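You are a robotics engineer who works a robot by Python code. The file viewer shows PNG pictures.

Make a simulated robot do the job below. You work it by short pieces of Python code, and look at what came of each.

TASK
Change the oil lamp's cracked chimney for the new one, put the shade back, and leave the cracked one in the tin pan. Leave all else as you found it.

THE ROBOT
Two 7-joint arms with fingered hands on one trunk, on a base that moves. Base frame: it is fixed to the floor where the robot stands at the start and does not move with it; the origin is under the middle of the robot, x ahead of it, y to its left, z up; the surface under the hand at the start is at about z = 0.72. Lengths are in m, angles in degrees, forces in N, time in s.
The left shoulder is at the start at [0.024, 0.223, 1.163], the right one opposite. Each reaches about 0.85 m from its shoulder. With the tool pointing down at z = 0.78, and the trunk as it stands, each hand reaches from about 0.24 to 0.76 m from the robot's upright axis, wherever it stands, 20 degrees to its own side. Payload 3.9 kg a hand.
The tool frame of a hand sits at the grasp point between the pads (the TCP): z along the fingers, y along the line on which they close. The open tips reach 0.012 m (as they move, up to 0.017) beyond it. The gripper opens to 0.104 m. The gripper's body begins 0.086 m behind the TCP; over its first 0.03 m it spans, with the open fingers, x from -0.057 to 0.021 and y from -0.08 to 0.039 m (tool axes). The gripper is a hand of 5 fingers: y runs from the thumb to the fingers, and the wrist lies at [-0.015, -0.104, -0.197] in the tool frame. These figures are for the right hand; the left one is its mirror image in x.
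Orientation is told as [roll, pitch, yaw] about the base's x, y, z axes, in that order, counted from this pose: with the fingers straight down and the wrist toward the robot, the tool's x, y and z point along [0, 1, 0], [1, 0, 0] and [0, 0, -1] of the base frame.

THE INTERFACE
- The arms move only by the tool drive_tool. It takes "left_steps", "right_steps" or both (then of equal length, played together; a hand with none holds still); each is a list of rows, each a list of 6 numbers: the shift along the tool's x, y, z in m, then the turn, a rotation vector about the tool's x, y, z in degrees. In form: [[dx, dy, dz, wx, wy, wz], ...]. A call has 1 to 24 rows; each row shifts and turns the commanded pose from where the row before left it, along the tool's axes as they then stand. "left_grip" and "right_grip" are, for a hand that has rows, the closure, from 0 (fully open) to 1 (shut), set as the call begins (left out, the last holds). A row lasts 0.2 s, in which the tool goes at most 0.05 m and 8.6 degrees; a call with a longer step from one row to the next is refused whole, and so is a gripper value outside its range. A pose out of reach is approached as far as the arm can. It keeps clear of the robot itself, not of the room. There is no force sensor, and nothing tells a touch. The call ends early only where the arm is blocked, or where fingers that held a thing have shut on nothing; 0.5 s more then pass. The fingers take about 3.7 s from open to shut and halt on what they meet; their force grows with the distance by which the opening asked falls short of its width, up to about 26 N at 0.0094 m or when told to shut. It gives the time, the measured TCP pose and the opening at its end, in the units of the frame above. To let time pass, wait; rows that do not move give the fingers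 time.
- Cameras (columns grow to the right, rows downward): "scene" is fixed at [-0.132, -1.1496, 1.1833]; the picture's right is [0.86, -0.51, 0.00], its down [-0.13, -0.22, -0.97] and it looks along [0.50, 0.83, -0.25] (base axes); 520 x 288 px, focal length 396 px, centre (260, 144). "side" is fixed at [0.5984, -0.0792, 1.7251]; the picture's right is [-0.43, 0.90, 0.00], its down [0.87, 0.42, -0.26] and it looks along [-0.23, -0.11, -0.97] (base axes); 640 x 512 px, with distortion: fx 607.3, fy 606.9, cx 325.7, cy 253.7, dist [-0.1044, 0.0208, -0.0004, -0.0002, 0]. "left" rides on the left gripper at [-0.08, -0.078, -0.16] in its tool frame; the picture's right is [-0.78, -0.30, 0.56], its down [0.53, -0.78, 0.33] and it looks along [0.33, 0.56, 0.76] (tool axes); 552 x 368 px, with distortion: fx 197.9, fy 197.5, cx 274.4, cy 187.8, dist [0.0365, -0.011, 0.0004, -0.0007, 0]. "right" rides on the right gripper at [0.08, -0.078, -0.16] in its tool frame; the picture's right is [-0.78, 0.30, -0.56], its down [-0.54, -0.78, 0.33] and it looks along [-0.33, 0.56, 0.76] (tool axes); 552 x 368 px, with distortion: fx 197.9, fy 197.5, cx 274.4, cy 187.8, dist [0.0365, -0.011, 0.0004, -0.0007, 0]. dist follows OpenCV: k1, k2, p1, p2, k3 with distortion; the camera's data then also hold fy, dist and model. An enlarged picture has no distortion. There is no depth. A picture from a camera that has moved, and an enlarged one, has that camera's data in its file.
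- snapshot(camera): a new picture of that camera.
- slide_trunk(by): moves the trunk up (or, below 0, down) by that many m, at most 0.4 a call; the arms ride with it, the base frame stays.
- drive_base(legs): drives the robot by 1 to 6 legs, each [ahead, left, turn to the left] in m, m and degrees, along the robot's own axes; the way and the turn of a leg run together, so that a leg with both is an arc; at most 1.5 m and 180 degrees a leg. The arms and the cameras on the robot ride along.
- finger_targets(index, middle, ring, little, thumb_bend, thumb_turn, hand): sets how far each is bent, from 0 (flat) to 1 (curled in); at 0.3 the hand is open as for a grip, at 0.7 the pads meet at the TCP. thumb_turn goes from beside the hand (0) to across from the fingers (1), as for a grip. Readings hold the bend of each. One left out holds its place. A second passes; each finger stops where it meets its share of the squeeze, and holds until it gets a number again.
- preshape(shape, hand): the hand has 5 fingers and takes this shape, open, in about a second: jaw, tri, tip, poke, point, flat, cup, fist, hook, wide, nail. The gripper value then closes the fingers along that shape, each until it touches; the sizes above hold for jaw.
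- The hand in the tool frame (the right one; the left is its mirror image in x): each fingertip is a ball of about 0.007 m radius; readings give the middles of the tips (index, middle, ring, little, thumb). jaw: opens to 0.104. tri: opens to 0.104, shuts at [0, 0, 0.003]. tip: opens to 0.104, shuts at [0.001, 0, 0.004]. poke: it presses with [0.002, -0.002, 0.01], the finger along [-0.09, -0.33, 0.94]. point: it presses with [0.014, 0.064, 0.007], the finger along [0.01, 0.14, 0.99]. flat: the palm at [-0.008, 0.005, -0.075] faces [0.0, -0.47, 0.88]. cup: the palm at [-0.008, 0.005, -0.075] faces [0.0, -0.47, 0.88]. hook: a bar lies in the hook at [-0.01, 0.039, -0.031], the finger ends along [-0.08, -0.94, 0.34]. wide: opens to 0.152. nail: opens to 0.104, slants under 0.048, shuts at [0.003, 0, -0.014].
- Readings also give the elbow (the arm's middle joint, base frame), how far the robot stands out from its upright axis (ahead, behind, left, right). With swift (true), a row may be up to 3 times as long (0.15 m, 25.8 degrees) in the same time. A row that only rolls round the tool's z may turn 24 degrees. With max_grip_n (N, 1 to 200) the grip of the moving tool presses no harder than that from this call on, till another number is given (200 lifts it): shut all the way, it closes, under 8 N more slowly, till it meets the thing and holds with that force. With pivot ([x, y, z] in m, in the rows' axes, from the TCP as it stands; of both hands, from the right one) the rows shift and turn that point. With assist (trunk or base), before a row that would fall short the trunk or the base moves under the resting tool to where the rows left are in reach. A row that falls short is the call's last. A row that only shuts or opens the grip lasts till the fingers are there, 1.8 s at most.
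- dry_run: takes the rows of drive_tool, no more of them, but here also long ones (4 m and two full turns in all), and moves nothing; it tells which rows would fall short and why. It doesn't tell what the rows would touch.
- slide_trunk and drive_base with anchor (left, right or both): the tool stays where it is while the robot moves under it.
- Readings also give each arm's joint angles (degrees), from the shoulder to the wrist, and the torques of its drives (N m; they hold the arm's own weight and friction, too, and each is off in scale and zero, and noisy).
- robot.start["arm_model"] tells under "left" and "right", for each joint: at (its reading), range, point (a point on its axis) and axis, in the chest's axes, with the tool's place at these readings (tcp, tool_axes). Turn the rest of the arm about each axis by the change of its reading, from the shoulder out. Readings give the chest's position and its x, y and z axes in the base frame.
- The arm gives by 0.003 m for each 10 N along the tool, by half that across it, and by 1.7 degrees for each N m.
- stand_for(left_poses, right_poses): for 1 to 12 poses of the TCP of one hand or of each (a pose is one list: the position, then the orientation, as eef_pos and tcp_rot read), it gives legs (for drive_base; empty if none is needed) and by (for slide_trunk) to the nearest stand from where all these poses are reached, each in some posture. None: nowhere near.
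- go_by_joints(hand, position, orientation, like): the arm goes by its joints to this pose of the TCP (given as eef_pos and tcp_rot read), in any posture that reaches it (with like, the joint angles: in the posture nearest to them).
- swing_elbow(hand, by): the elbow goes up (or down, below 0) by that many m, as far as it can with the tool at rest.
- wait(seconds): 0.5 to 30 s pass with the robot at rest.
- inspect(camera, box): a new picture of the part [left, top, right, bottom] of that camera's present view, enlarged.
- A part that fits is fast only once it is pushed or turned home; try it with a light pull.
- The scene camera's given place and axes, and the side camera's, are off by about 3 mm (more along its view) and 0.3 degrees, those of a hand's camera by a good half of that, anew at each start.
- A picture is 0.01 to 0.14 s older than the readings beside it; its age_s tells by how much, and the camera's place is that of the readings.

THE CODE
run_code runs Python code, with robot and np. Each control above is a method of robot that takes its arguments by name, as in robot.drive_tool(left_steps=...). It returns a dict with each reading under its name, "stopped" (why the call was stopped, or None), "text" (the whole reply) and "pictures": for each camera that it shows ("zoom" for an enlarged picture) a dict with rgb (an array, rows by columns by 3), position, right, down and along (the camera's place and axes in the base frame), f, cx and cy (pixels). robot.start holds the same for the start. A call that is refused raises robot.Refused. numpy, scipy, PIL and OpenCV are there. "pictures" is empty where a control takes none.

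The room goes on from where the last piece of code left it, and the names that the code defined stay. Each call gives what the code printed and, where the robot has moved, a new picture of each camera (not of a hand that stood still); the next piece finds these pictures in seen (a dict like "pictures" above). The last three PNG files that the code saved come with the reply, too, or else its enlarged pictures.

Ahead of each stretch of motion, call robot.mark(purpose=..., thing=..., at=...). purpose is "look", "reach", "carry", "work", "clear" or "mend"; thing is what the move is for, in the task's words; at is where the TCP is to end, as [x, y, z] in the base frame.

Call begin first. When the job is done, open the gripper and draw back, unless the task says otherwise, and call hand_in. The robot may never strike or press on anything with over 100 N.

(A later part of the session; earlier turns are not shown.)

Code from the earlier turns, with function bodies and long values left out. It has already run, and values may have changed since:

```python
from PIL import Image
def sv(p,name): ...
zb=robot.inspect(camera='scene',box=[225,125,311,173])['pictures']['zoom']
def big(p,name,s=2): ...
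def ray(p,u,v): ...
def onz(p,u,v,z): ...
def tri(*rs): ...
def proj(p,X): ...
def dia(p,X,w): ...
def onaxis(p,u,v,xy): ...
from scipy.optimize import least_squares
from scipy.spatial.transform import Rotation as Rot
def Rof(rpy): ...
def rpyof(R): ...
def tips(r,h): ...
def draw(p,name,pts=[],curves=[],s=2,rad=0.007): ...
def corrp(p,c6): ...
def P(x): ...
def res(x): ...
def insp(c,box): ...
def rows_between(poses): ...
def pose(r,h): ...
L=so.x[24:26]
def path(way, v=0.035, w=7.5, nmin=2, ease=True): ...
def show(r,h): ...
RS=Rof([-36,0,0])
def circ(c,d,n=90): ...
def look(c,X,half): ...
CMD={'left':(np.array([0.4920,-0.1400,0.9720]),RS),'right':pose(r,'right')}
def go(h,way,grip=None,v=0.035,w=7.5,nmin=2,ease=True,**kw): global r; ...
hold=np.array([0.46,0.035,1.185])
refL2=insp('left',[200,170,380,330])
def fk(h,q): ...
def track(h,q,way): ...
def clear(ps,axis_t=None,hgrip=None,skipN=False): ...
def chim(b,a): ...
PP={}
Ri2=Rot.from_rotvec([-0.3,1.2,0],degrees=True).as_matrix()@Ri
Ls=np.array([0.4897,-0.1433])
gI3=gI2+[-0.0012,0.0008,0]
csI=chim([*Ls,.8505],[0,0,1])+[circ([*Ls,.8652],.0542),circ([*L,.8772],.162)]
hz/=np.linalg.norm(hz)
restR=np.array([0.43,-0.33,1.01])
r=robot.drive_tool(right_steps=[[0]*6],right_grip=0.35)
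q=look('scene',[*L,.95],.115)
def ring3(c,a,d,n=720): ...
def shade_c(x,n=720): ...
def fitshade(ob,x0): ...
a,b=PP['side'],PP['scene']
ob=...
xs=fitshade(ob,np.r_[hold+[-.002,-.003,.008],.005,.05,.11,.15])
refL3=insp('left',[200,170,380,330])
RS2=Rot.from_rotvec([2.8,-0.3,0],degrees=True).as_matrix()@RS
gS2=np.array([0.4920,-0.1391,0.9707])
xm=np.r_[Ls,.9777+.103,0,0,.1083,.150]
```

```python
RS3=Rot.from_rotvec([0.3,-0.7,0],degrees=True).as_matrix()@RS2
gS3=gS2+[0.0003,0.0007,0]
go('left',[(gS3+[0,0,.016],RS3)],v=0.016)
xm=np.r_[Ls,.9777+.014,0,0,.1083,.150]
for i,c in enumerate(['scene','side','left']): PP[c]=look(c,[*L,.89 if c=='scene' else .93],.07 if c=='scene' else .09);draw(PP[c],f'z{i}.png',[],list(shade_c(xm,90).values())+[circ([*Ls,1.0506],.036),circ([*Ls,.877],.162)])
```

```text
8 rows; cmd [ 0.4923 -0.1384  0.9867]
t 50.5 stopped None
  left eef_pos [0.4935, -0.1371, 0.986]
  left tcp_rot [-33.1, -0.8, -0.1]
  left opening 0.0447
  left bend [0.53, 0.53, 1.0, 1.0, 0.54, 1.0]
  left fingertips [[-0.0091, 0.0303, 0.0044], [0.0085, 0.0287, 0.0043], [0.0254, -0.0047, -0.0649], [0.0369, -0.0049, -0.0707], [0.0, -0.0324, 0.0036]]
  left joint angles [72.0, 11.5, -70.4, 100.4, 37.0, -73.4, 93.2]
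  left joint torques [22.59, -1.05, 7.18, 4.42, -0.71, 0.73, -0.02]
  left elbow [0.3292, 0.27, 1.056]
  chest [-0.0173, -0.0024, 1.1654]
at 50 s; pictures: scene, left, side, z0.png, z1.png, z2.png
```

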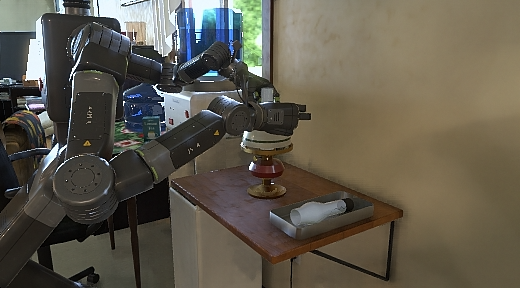

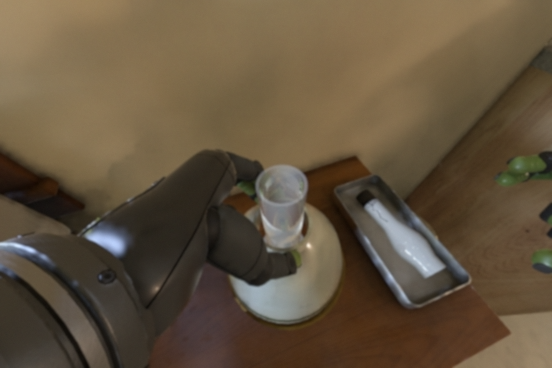

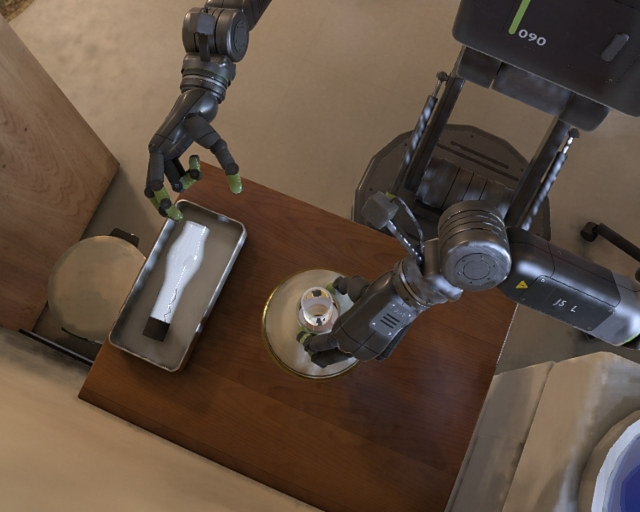

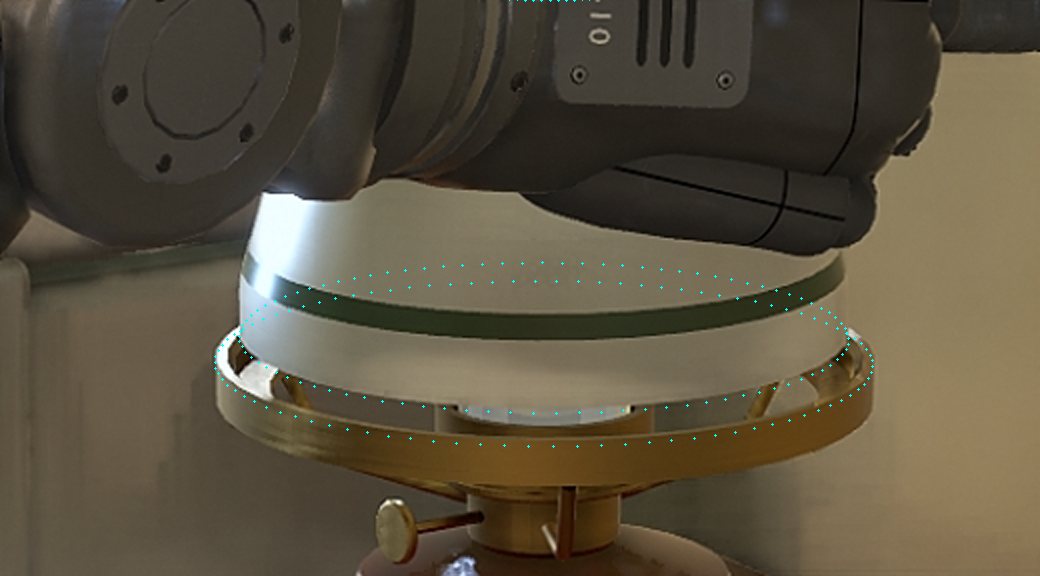

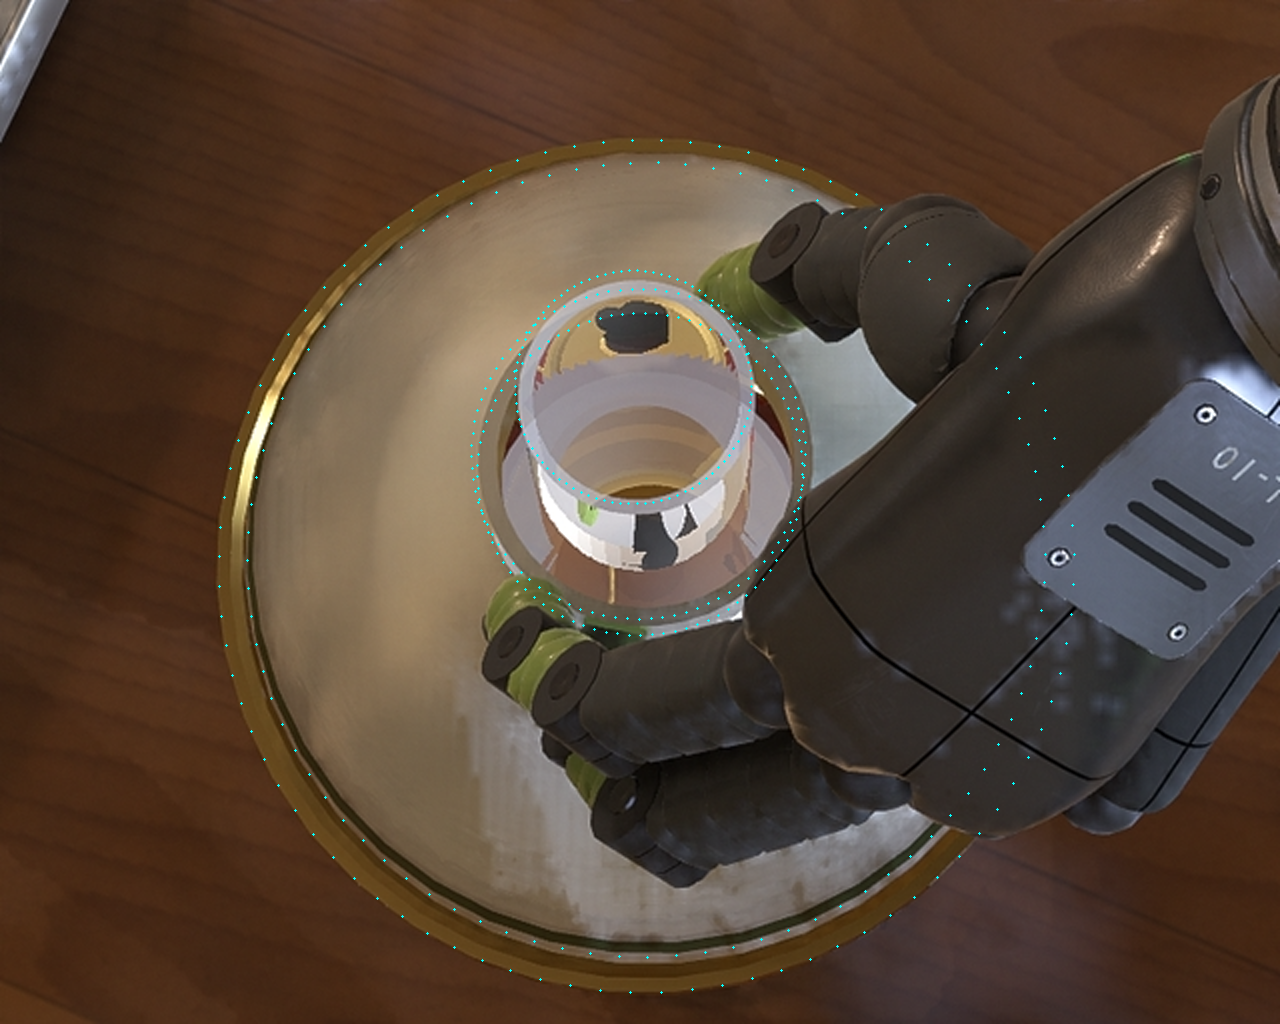

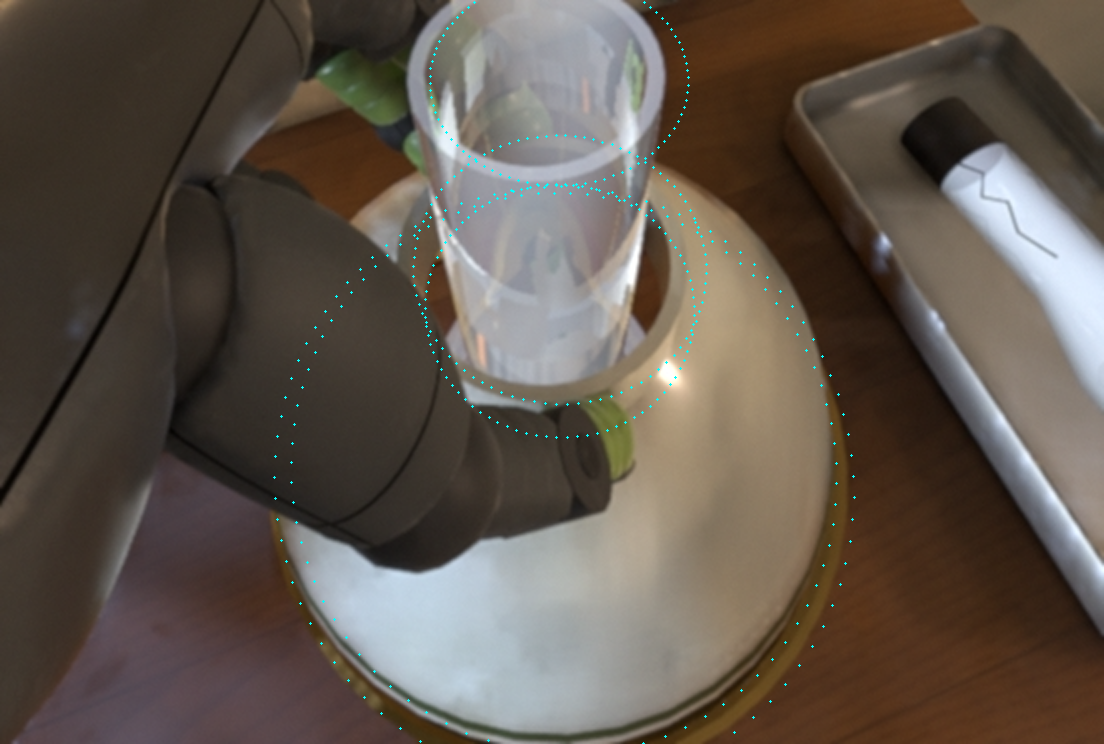

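```python
go('left',[(gS3+[0,0,-.001],RS3)],v=0.005)
zb2=insp('scene',[225,125,311,173]);Image.fromarray(np.vstack([zb['rgb'],zb2['rgb']])).resize((1040,1152)).save('z0.png')
xm=np.r_[Ls,.9777,0,0,.1083,.150]
draw(look('side',[*L,.93],.09),'z1.png',[],list(shade_c(xm,90).values())+[circ([*Ls,.877],.162)])
```

```text
6 rows; cmd [ 0.4923 -0.1384  0.9697]
t 51.8 stopped None
  left eef_pos [0.4923, -0.138, 0.971]
  left tcp_rot [-33.2, -0.8, -0.1]
  left opening 0.0447
  left bend [0.53, 0.53, 1.0, 1.0, 0.55, 1.0]
  left fingertips [[-0.0091, 0.0303, 0.0044], [0.0085, 0.0287, 0.0043], [0.0254, -0.0047, -0.0649], [0.0369, -0.0049, -0.0707], [-0.0009, -0.0326, 0.003]]
  left joint angles [70.4, 11.5, -71.1, 100.0, 35.2, -72.1, 93.3]
  left joint torques [18.95, -1.87, 4.46, 3.76, -0.29, 0.39, -0.11]
  left elbow [0.3269, 0.2691, 1.0452]
  chest [-0.0177, -0.0023, 1.1654]
at 52 s; pictures: scene, left, side, z0.png, z1.png
```

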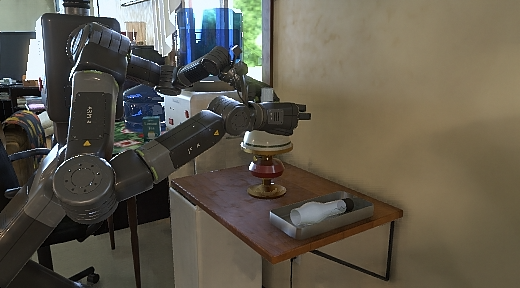

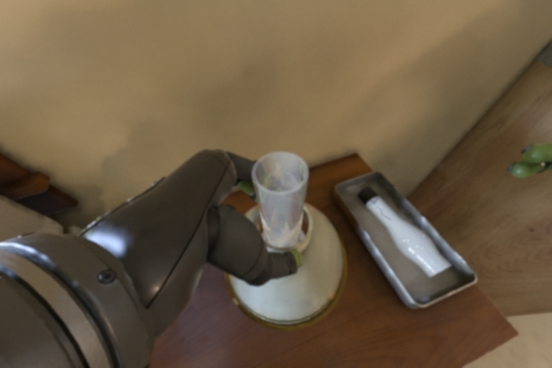

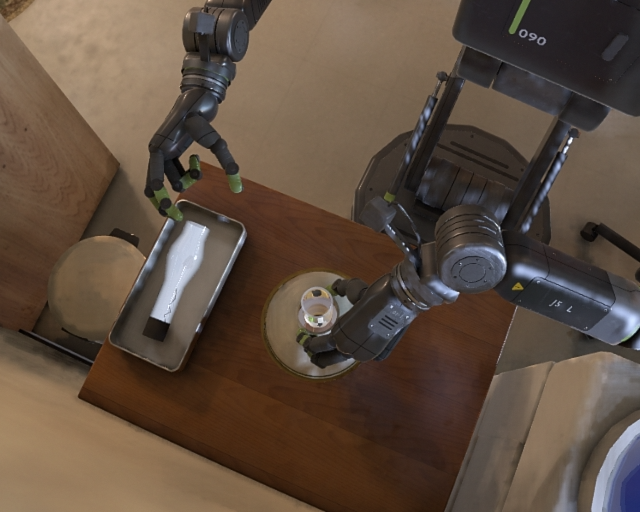

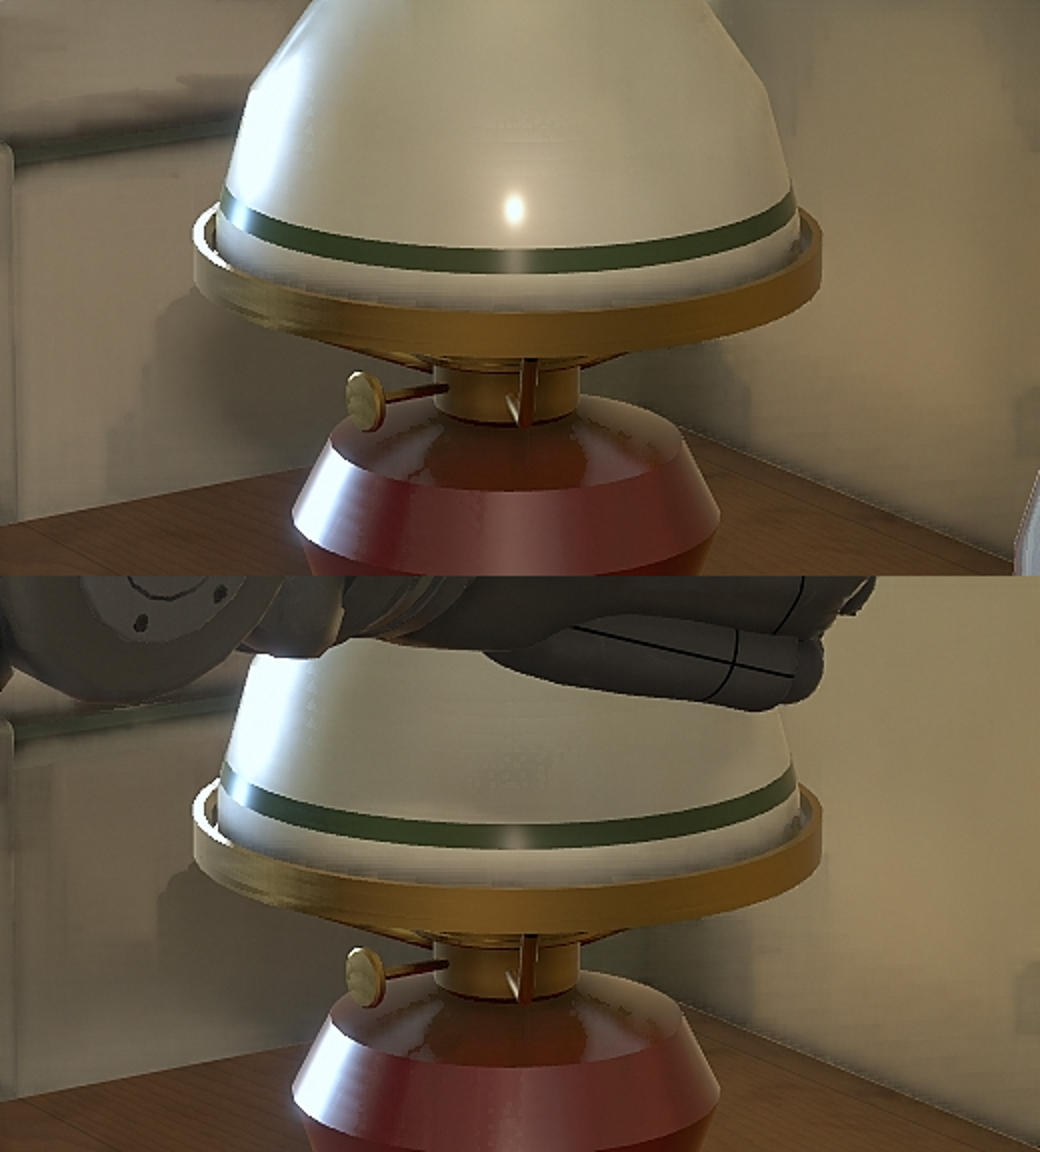

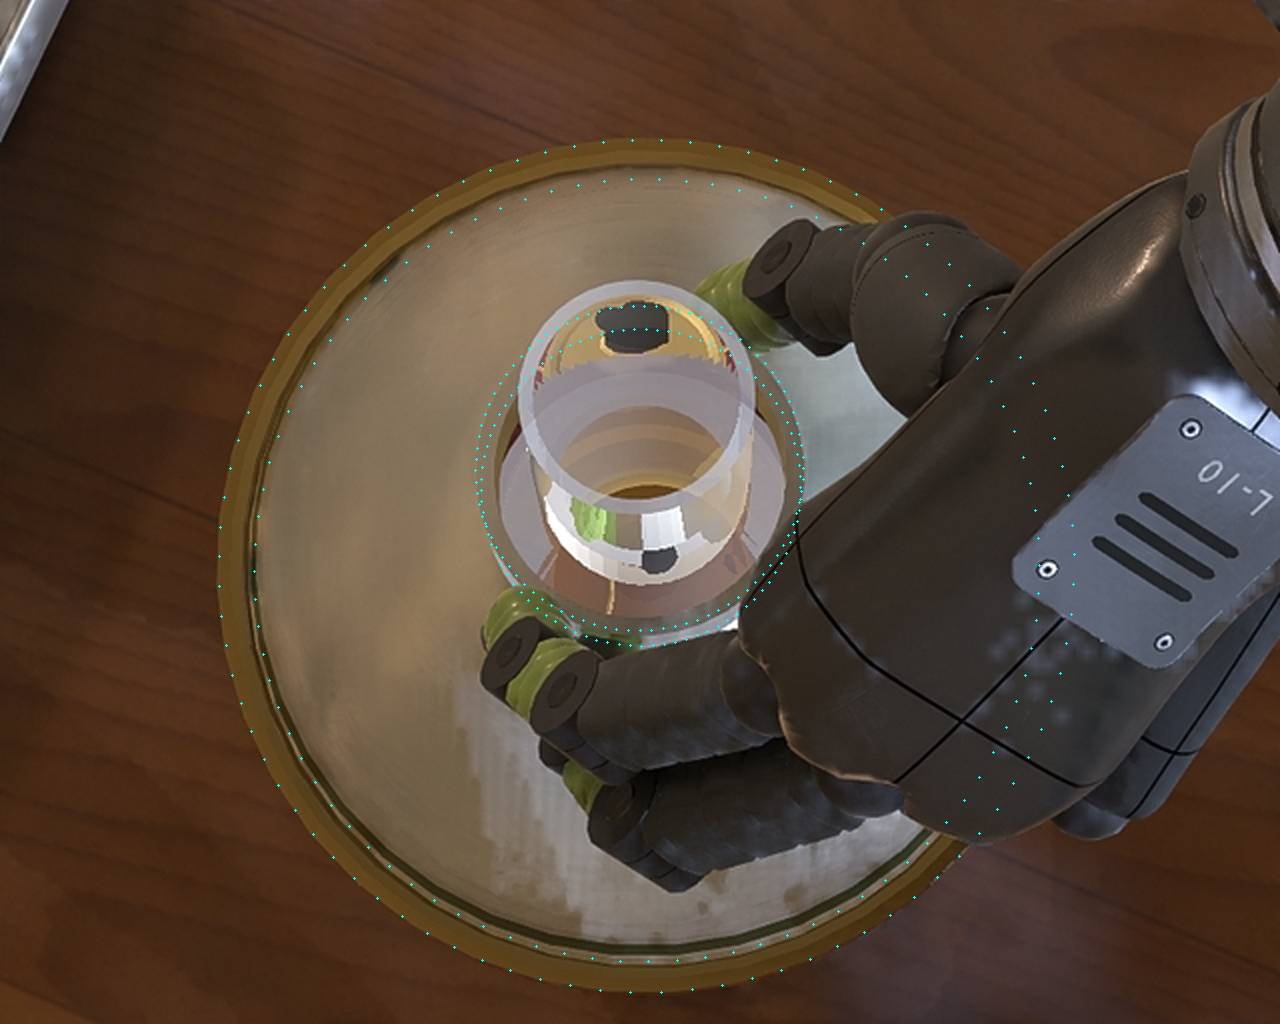

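```python
restL=np.array([0.44,0.0,1.07])
robot.mark(purpose='clear',thing='shade',at=[float(a) for a in restL])
r=robot.drive_tool(left_steps=[[0]*6],left_grip=0.2);show(r,'left')
way=[(gS3+[0,.045,.025],RS3),(gS3+[-.015,.09,.06],RS3),(restL,RS3)]
rows=rows_between(path([CMD['left']]+way,v=.028))
r=robot.drive_tool(left_steps=rows,left_grip=0.0,right_steps=[[0]*6]*len(rows),right_grip=0.0);show(r,'left');show(r,'right')
zb2=insp('scene',[225,125,311,173]);Image.fromarray(np.vstack([zb['rgb'],zb2['rgb']])).resize((1040,1152)).save('z0.png')
big(insp('side',[90,170,410,430]),'z1.png');big(look('right',[*L,.95],.13),'z2.png')
```

```text
t 53.6 stopped None
  left eef_pos [0.4925, -0.1386, 0.9692]
  left tcp_rot [-33.0, -0.8, -0.1]
  left opening 0.0842
  left bend [0.38, 0.38, 0.95, 0.97, 0.37, 0.98]
  left fingertips [[-0.0089, 0.0482, 0.0035], [0.0092, 0.0491, 0.004], [0.0253, -0.0074, -0.0552], [0.0367, -0.008, -0.0616], [0.0005, -0.0496, 0.0034]]
  left joint angles [70.1, 11.6, -71.3, 100.1, 35.1, -72.0, 93.4]
  left joint torques [21.29, -0.85, 6.02, 4.24, -0.48, 0.47, -0.06]
  left elbow [0.3265, 0.2682, 1.0442]
  chest [-0.0176, -0.0024, 1.1654]
t 56.5 stopped None
  left eef_pos [0.4401, -0.0003, 1.0712]
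  left tcp_rot [-33.0, -0.9, 0.0]
  left opening 0.0973
  left bend [0.3, 0.3, 0.95, 0.96, 0.35, 0.98]
  left fingertips [[-0.0096, 0.0587, 0.0032], [0.0084, 0.0587, 0.0038], [0.0253, -0.0074, -0.0552], [0.0362, -0.0092, -0.0618], [0.0, -0.0588, 0.0009]]
  left joint angles [76.6, 33.9, -58.8, 124.0, 54.6, -81.9, 91.7]
  left joint torques [18.3, 0.48, 5.52, 1.96, -0.53, 0.53, -0.07]
  left elbow [0.2968, 0.3903, 1.095]
  chest [-0.0167, 0.0, 1.1648]
t 56.5 stopped None
  right eef_pos [0.4283, -0.3293, 1.0116]
  right tcp_rot [78.9, 0.7, -38.0]
  right opening 0.1022
  right bend [0.3, 0.3, 0.95, 0.96, 0.3, 0.97]
  right fingertips [[0.0086, 0.0587, 0.0032], [-0.0086, 0.0595, 0.0038], [-0.0243, -0.0076, -0.0555], [-0.037, -0.0082, -0.0618], [0.0, -0.0601, 0.0015]]
  right joint angles [-21.8, 41.2, 28.2, 129.0, 62.3, -31.4, 73.4]
  right joint torques [2.78, 7.39, 2.76, 4.88, 0.07, 1.08, -0.04]
  right elbow [-0.0583, -0.4433, 0.9397]
  chest [-0.0167, 0.0, 1.1648]
at 58 s; pictures: scene, right, left, side, z0.png, z1.png, z2.png
```

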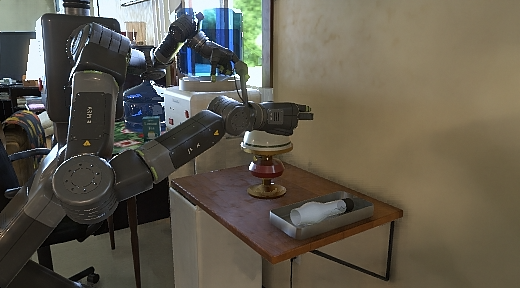

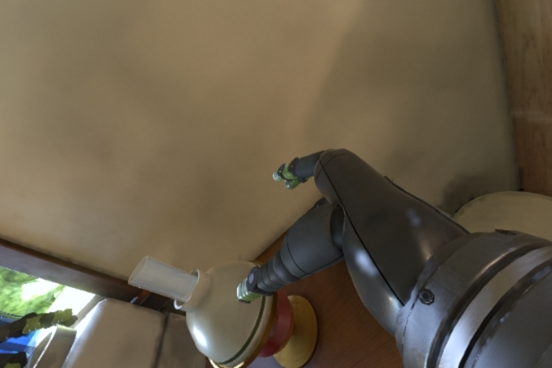

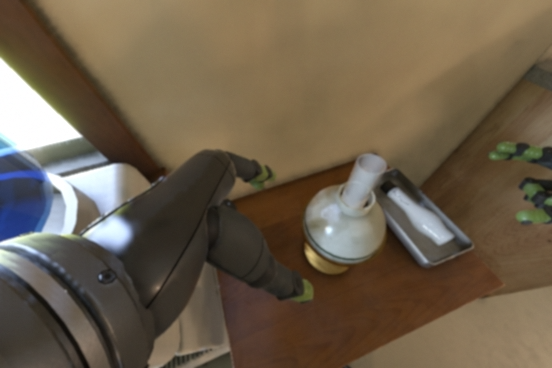

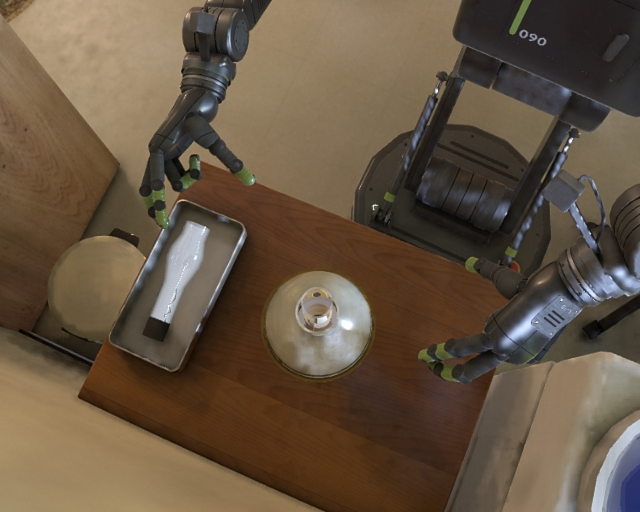

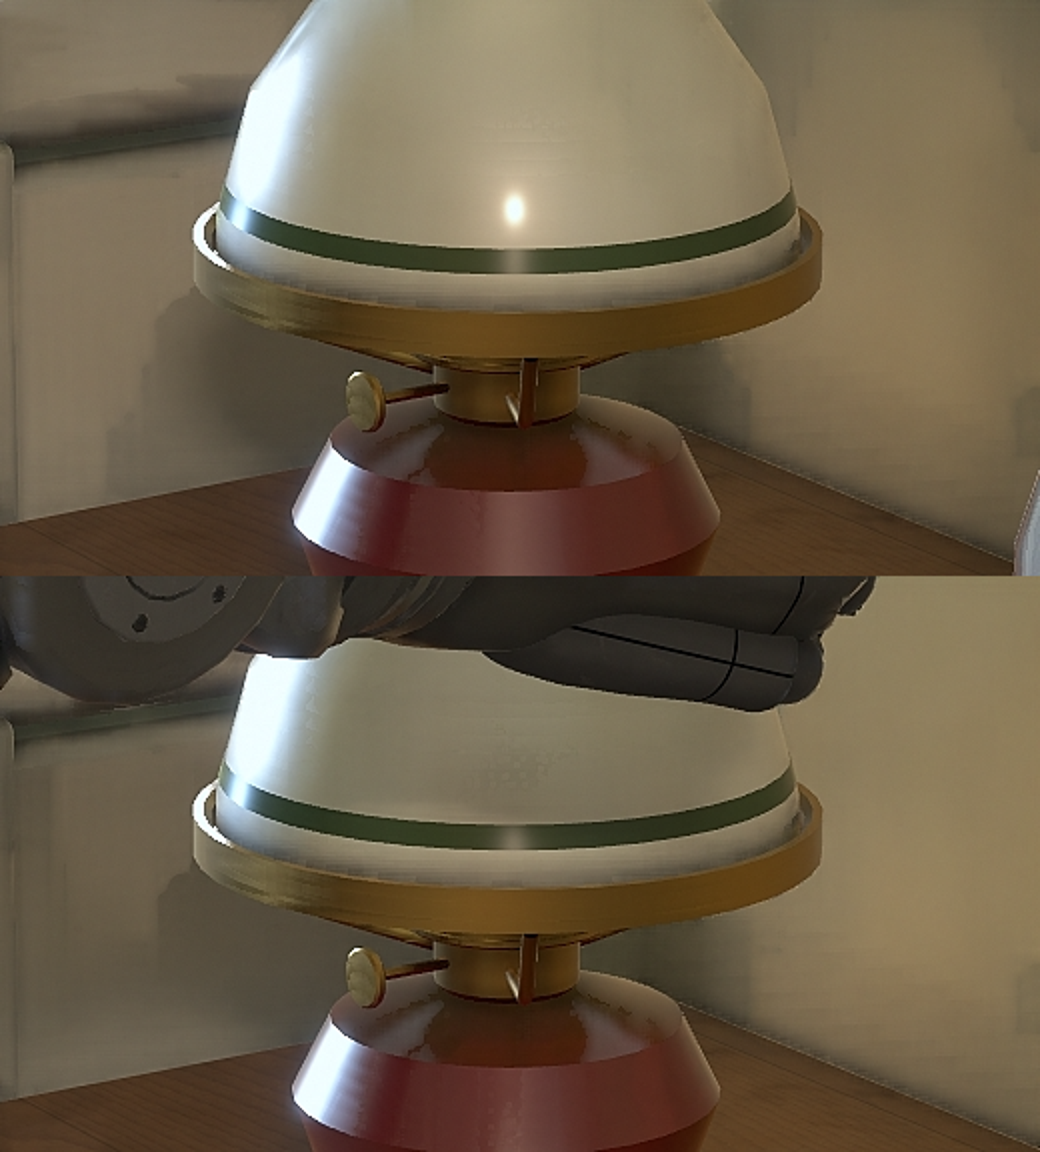

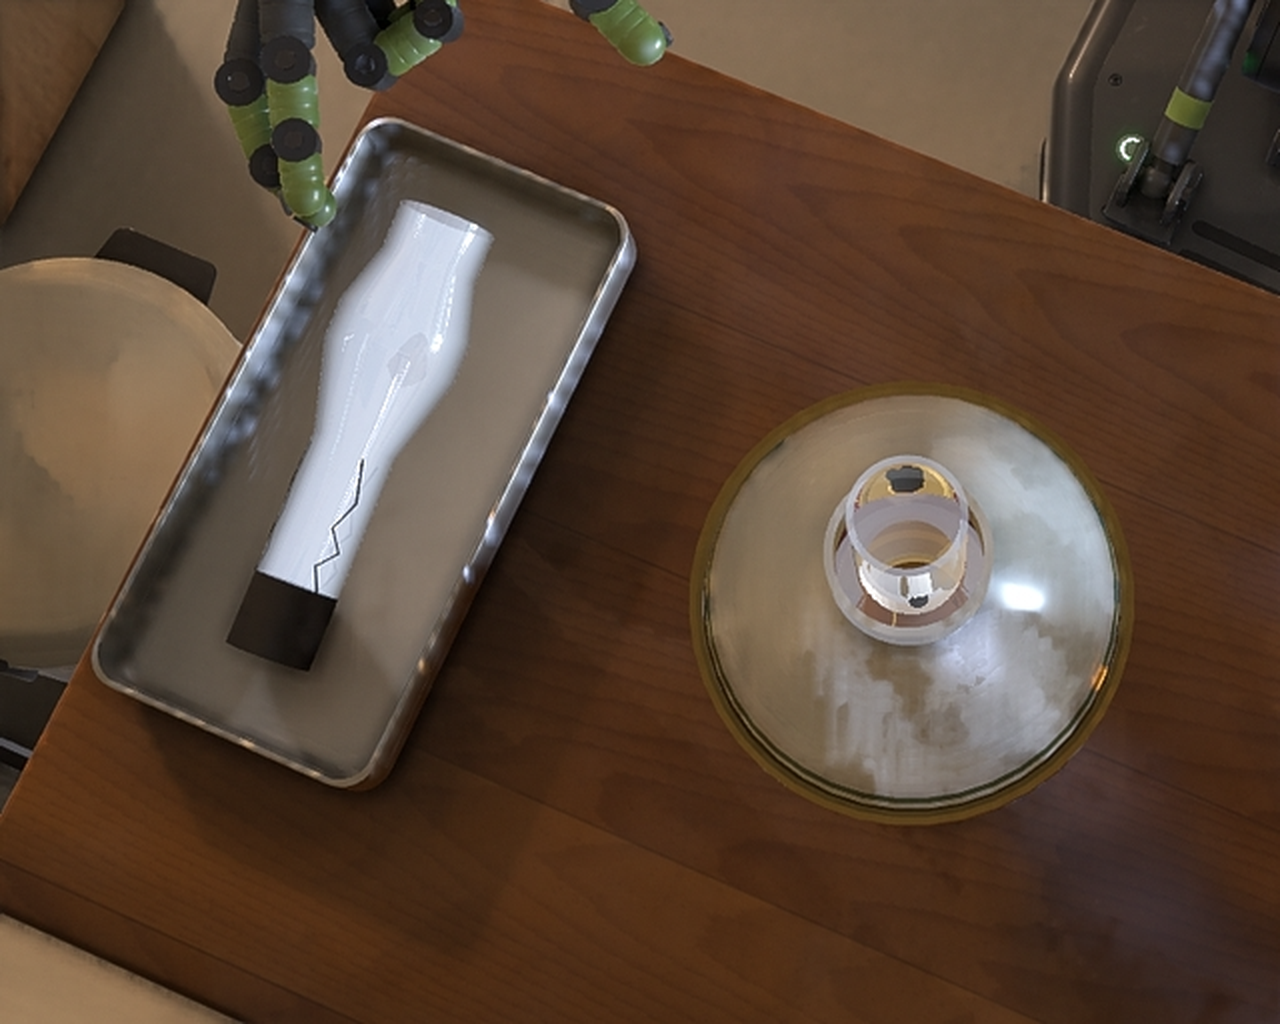

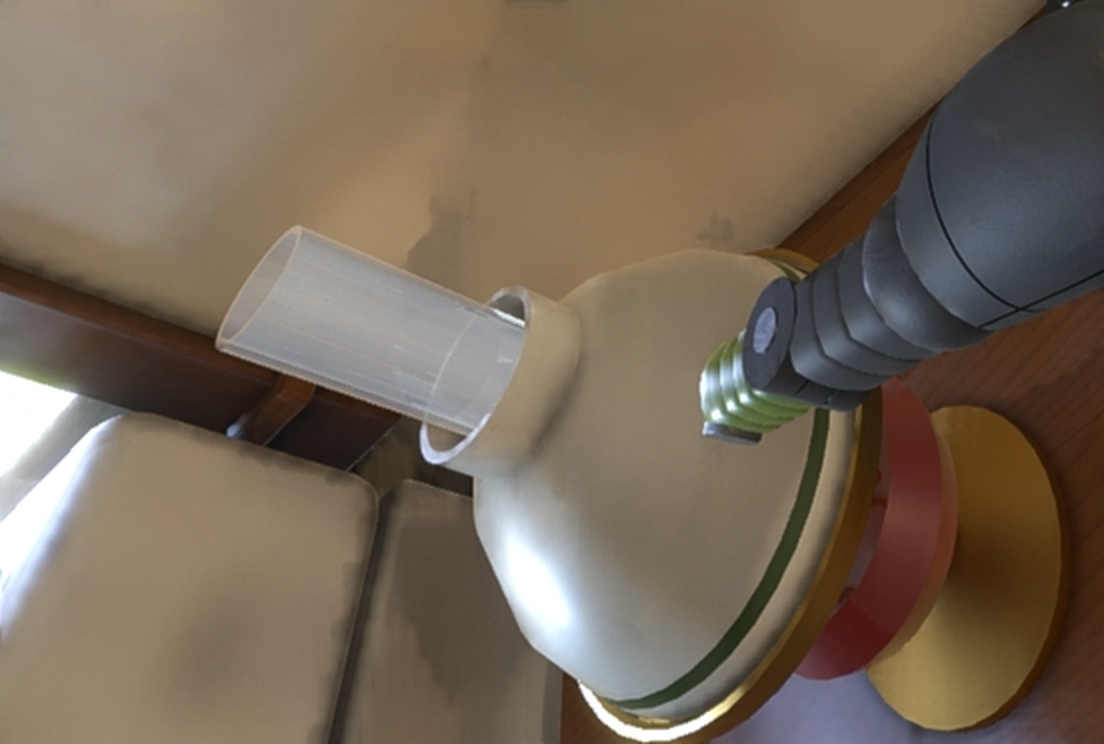

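Request:
hand_in()

```text
Handed in.
```

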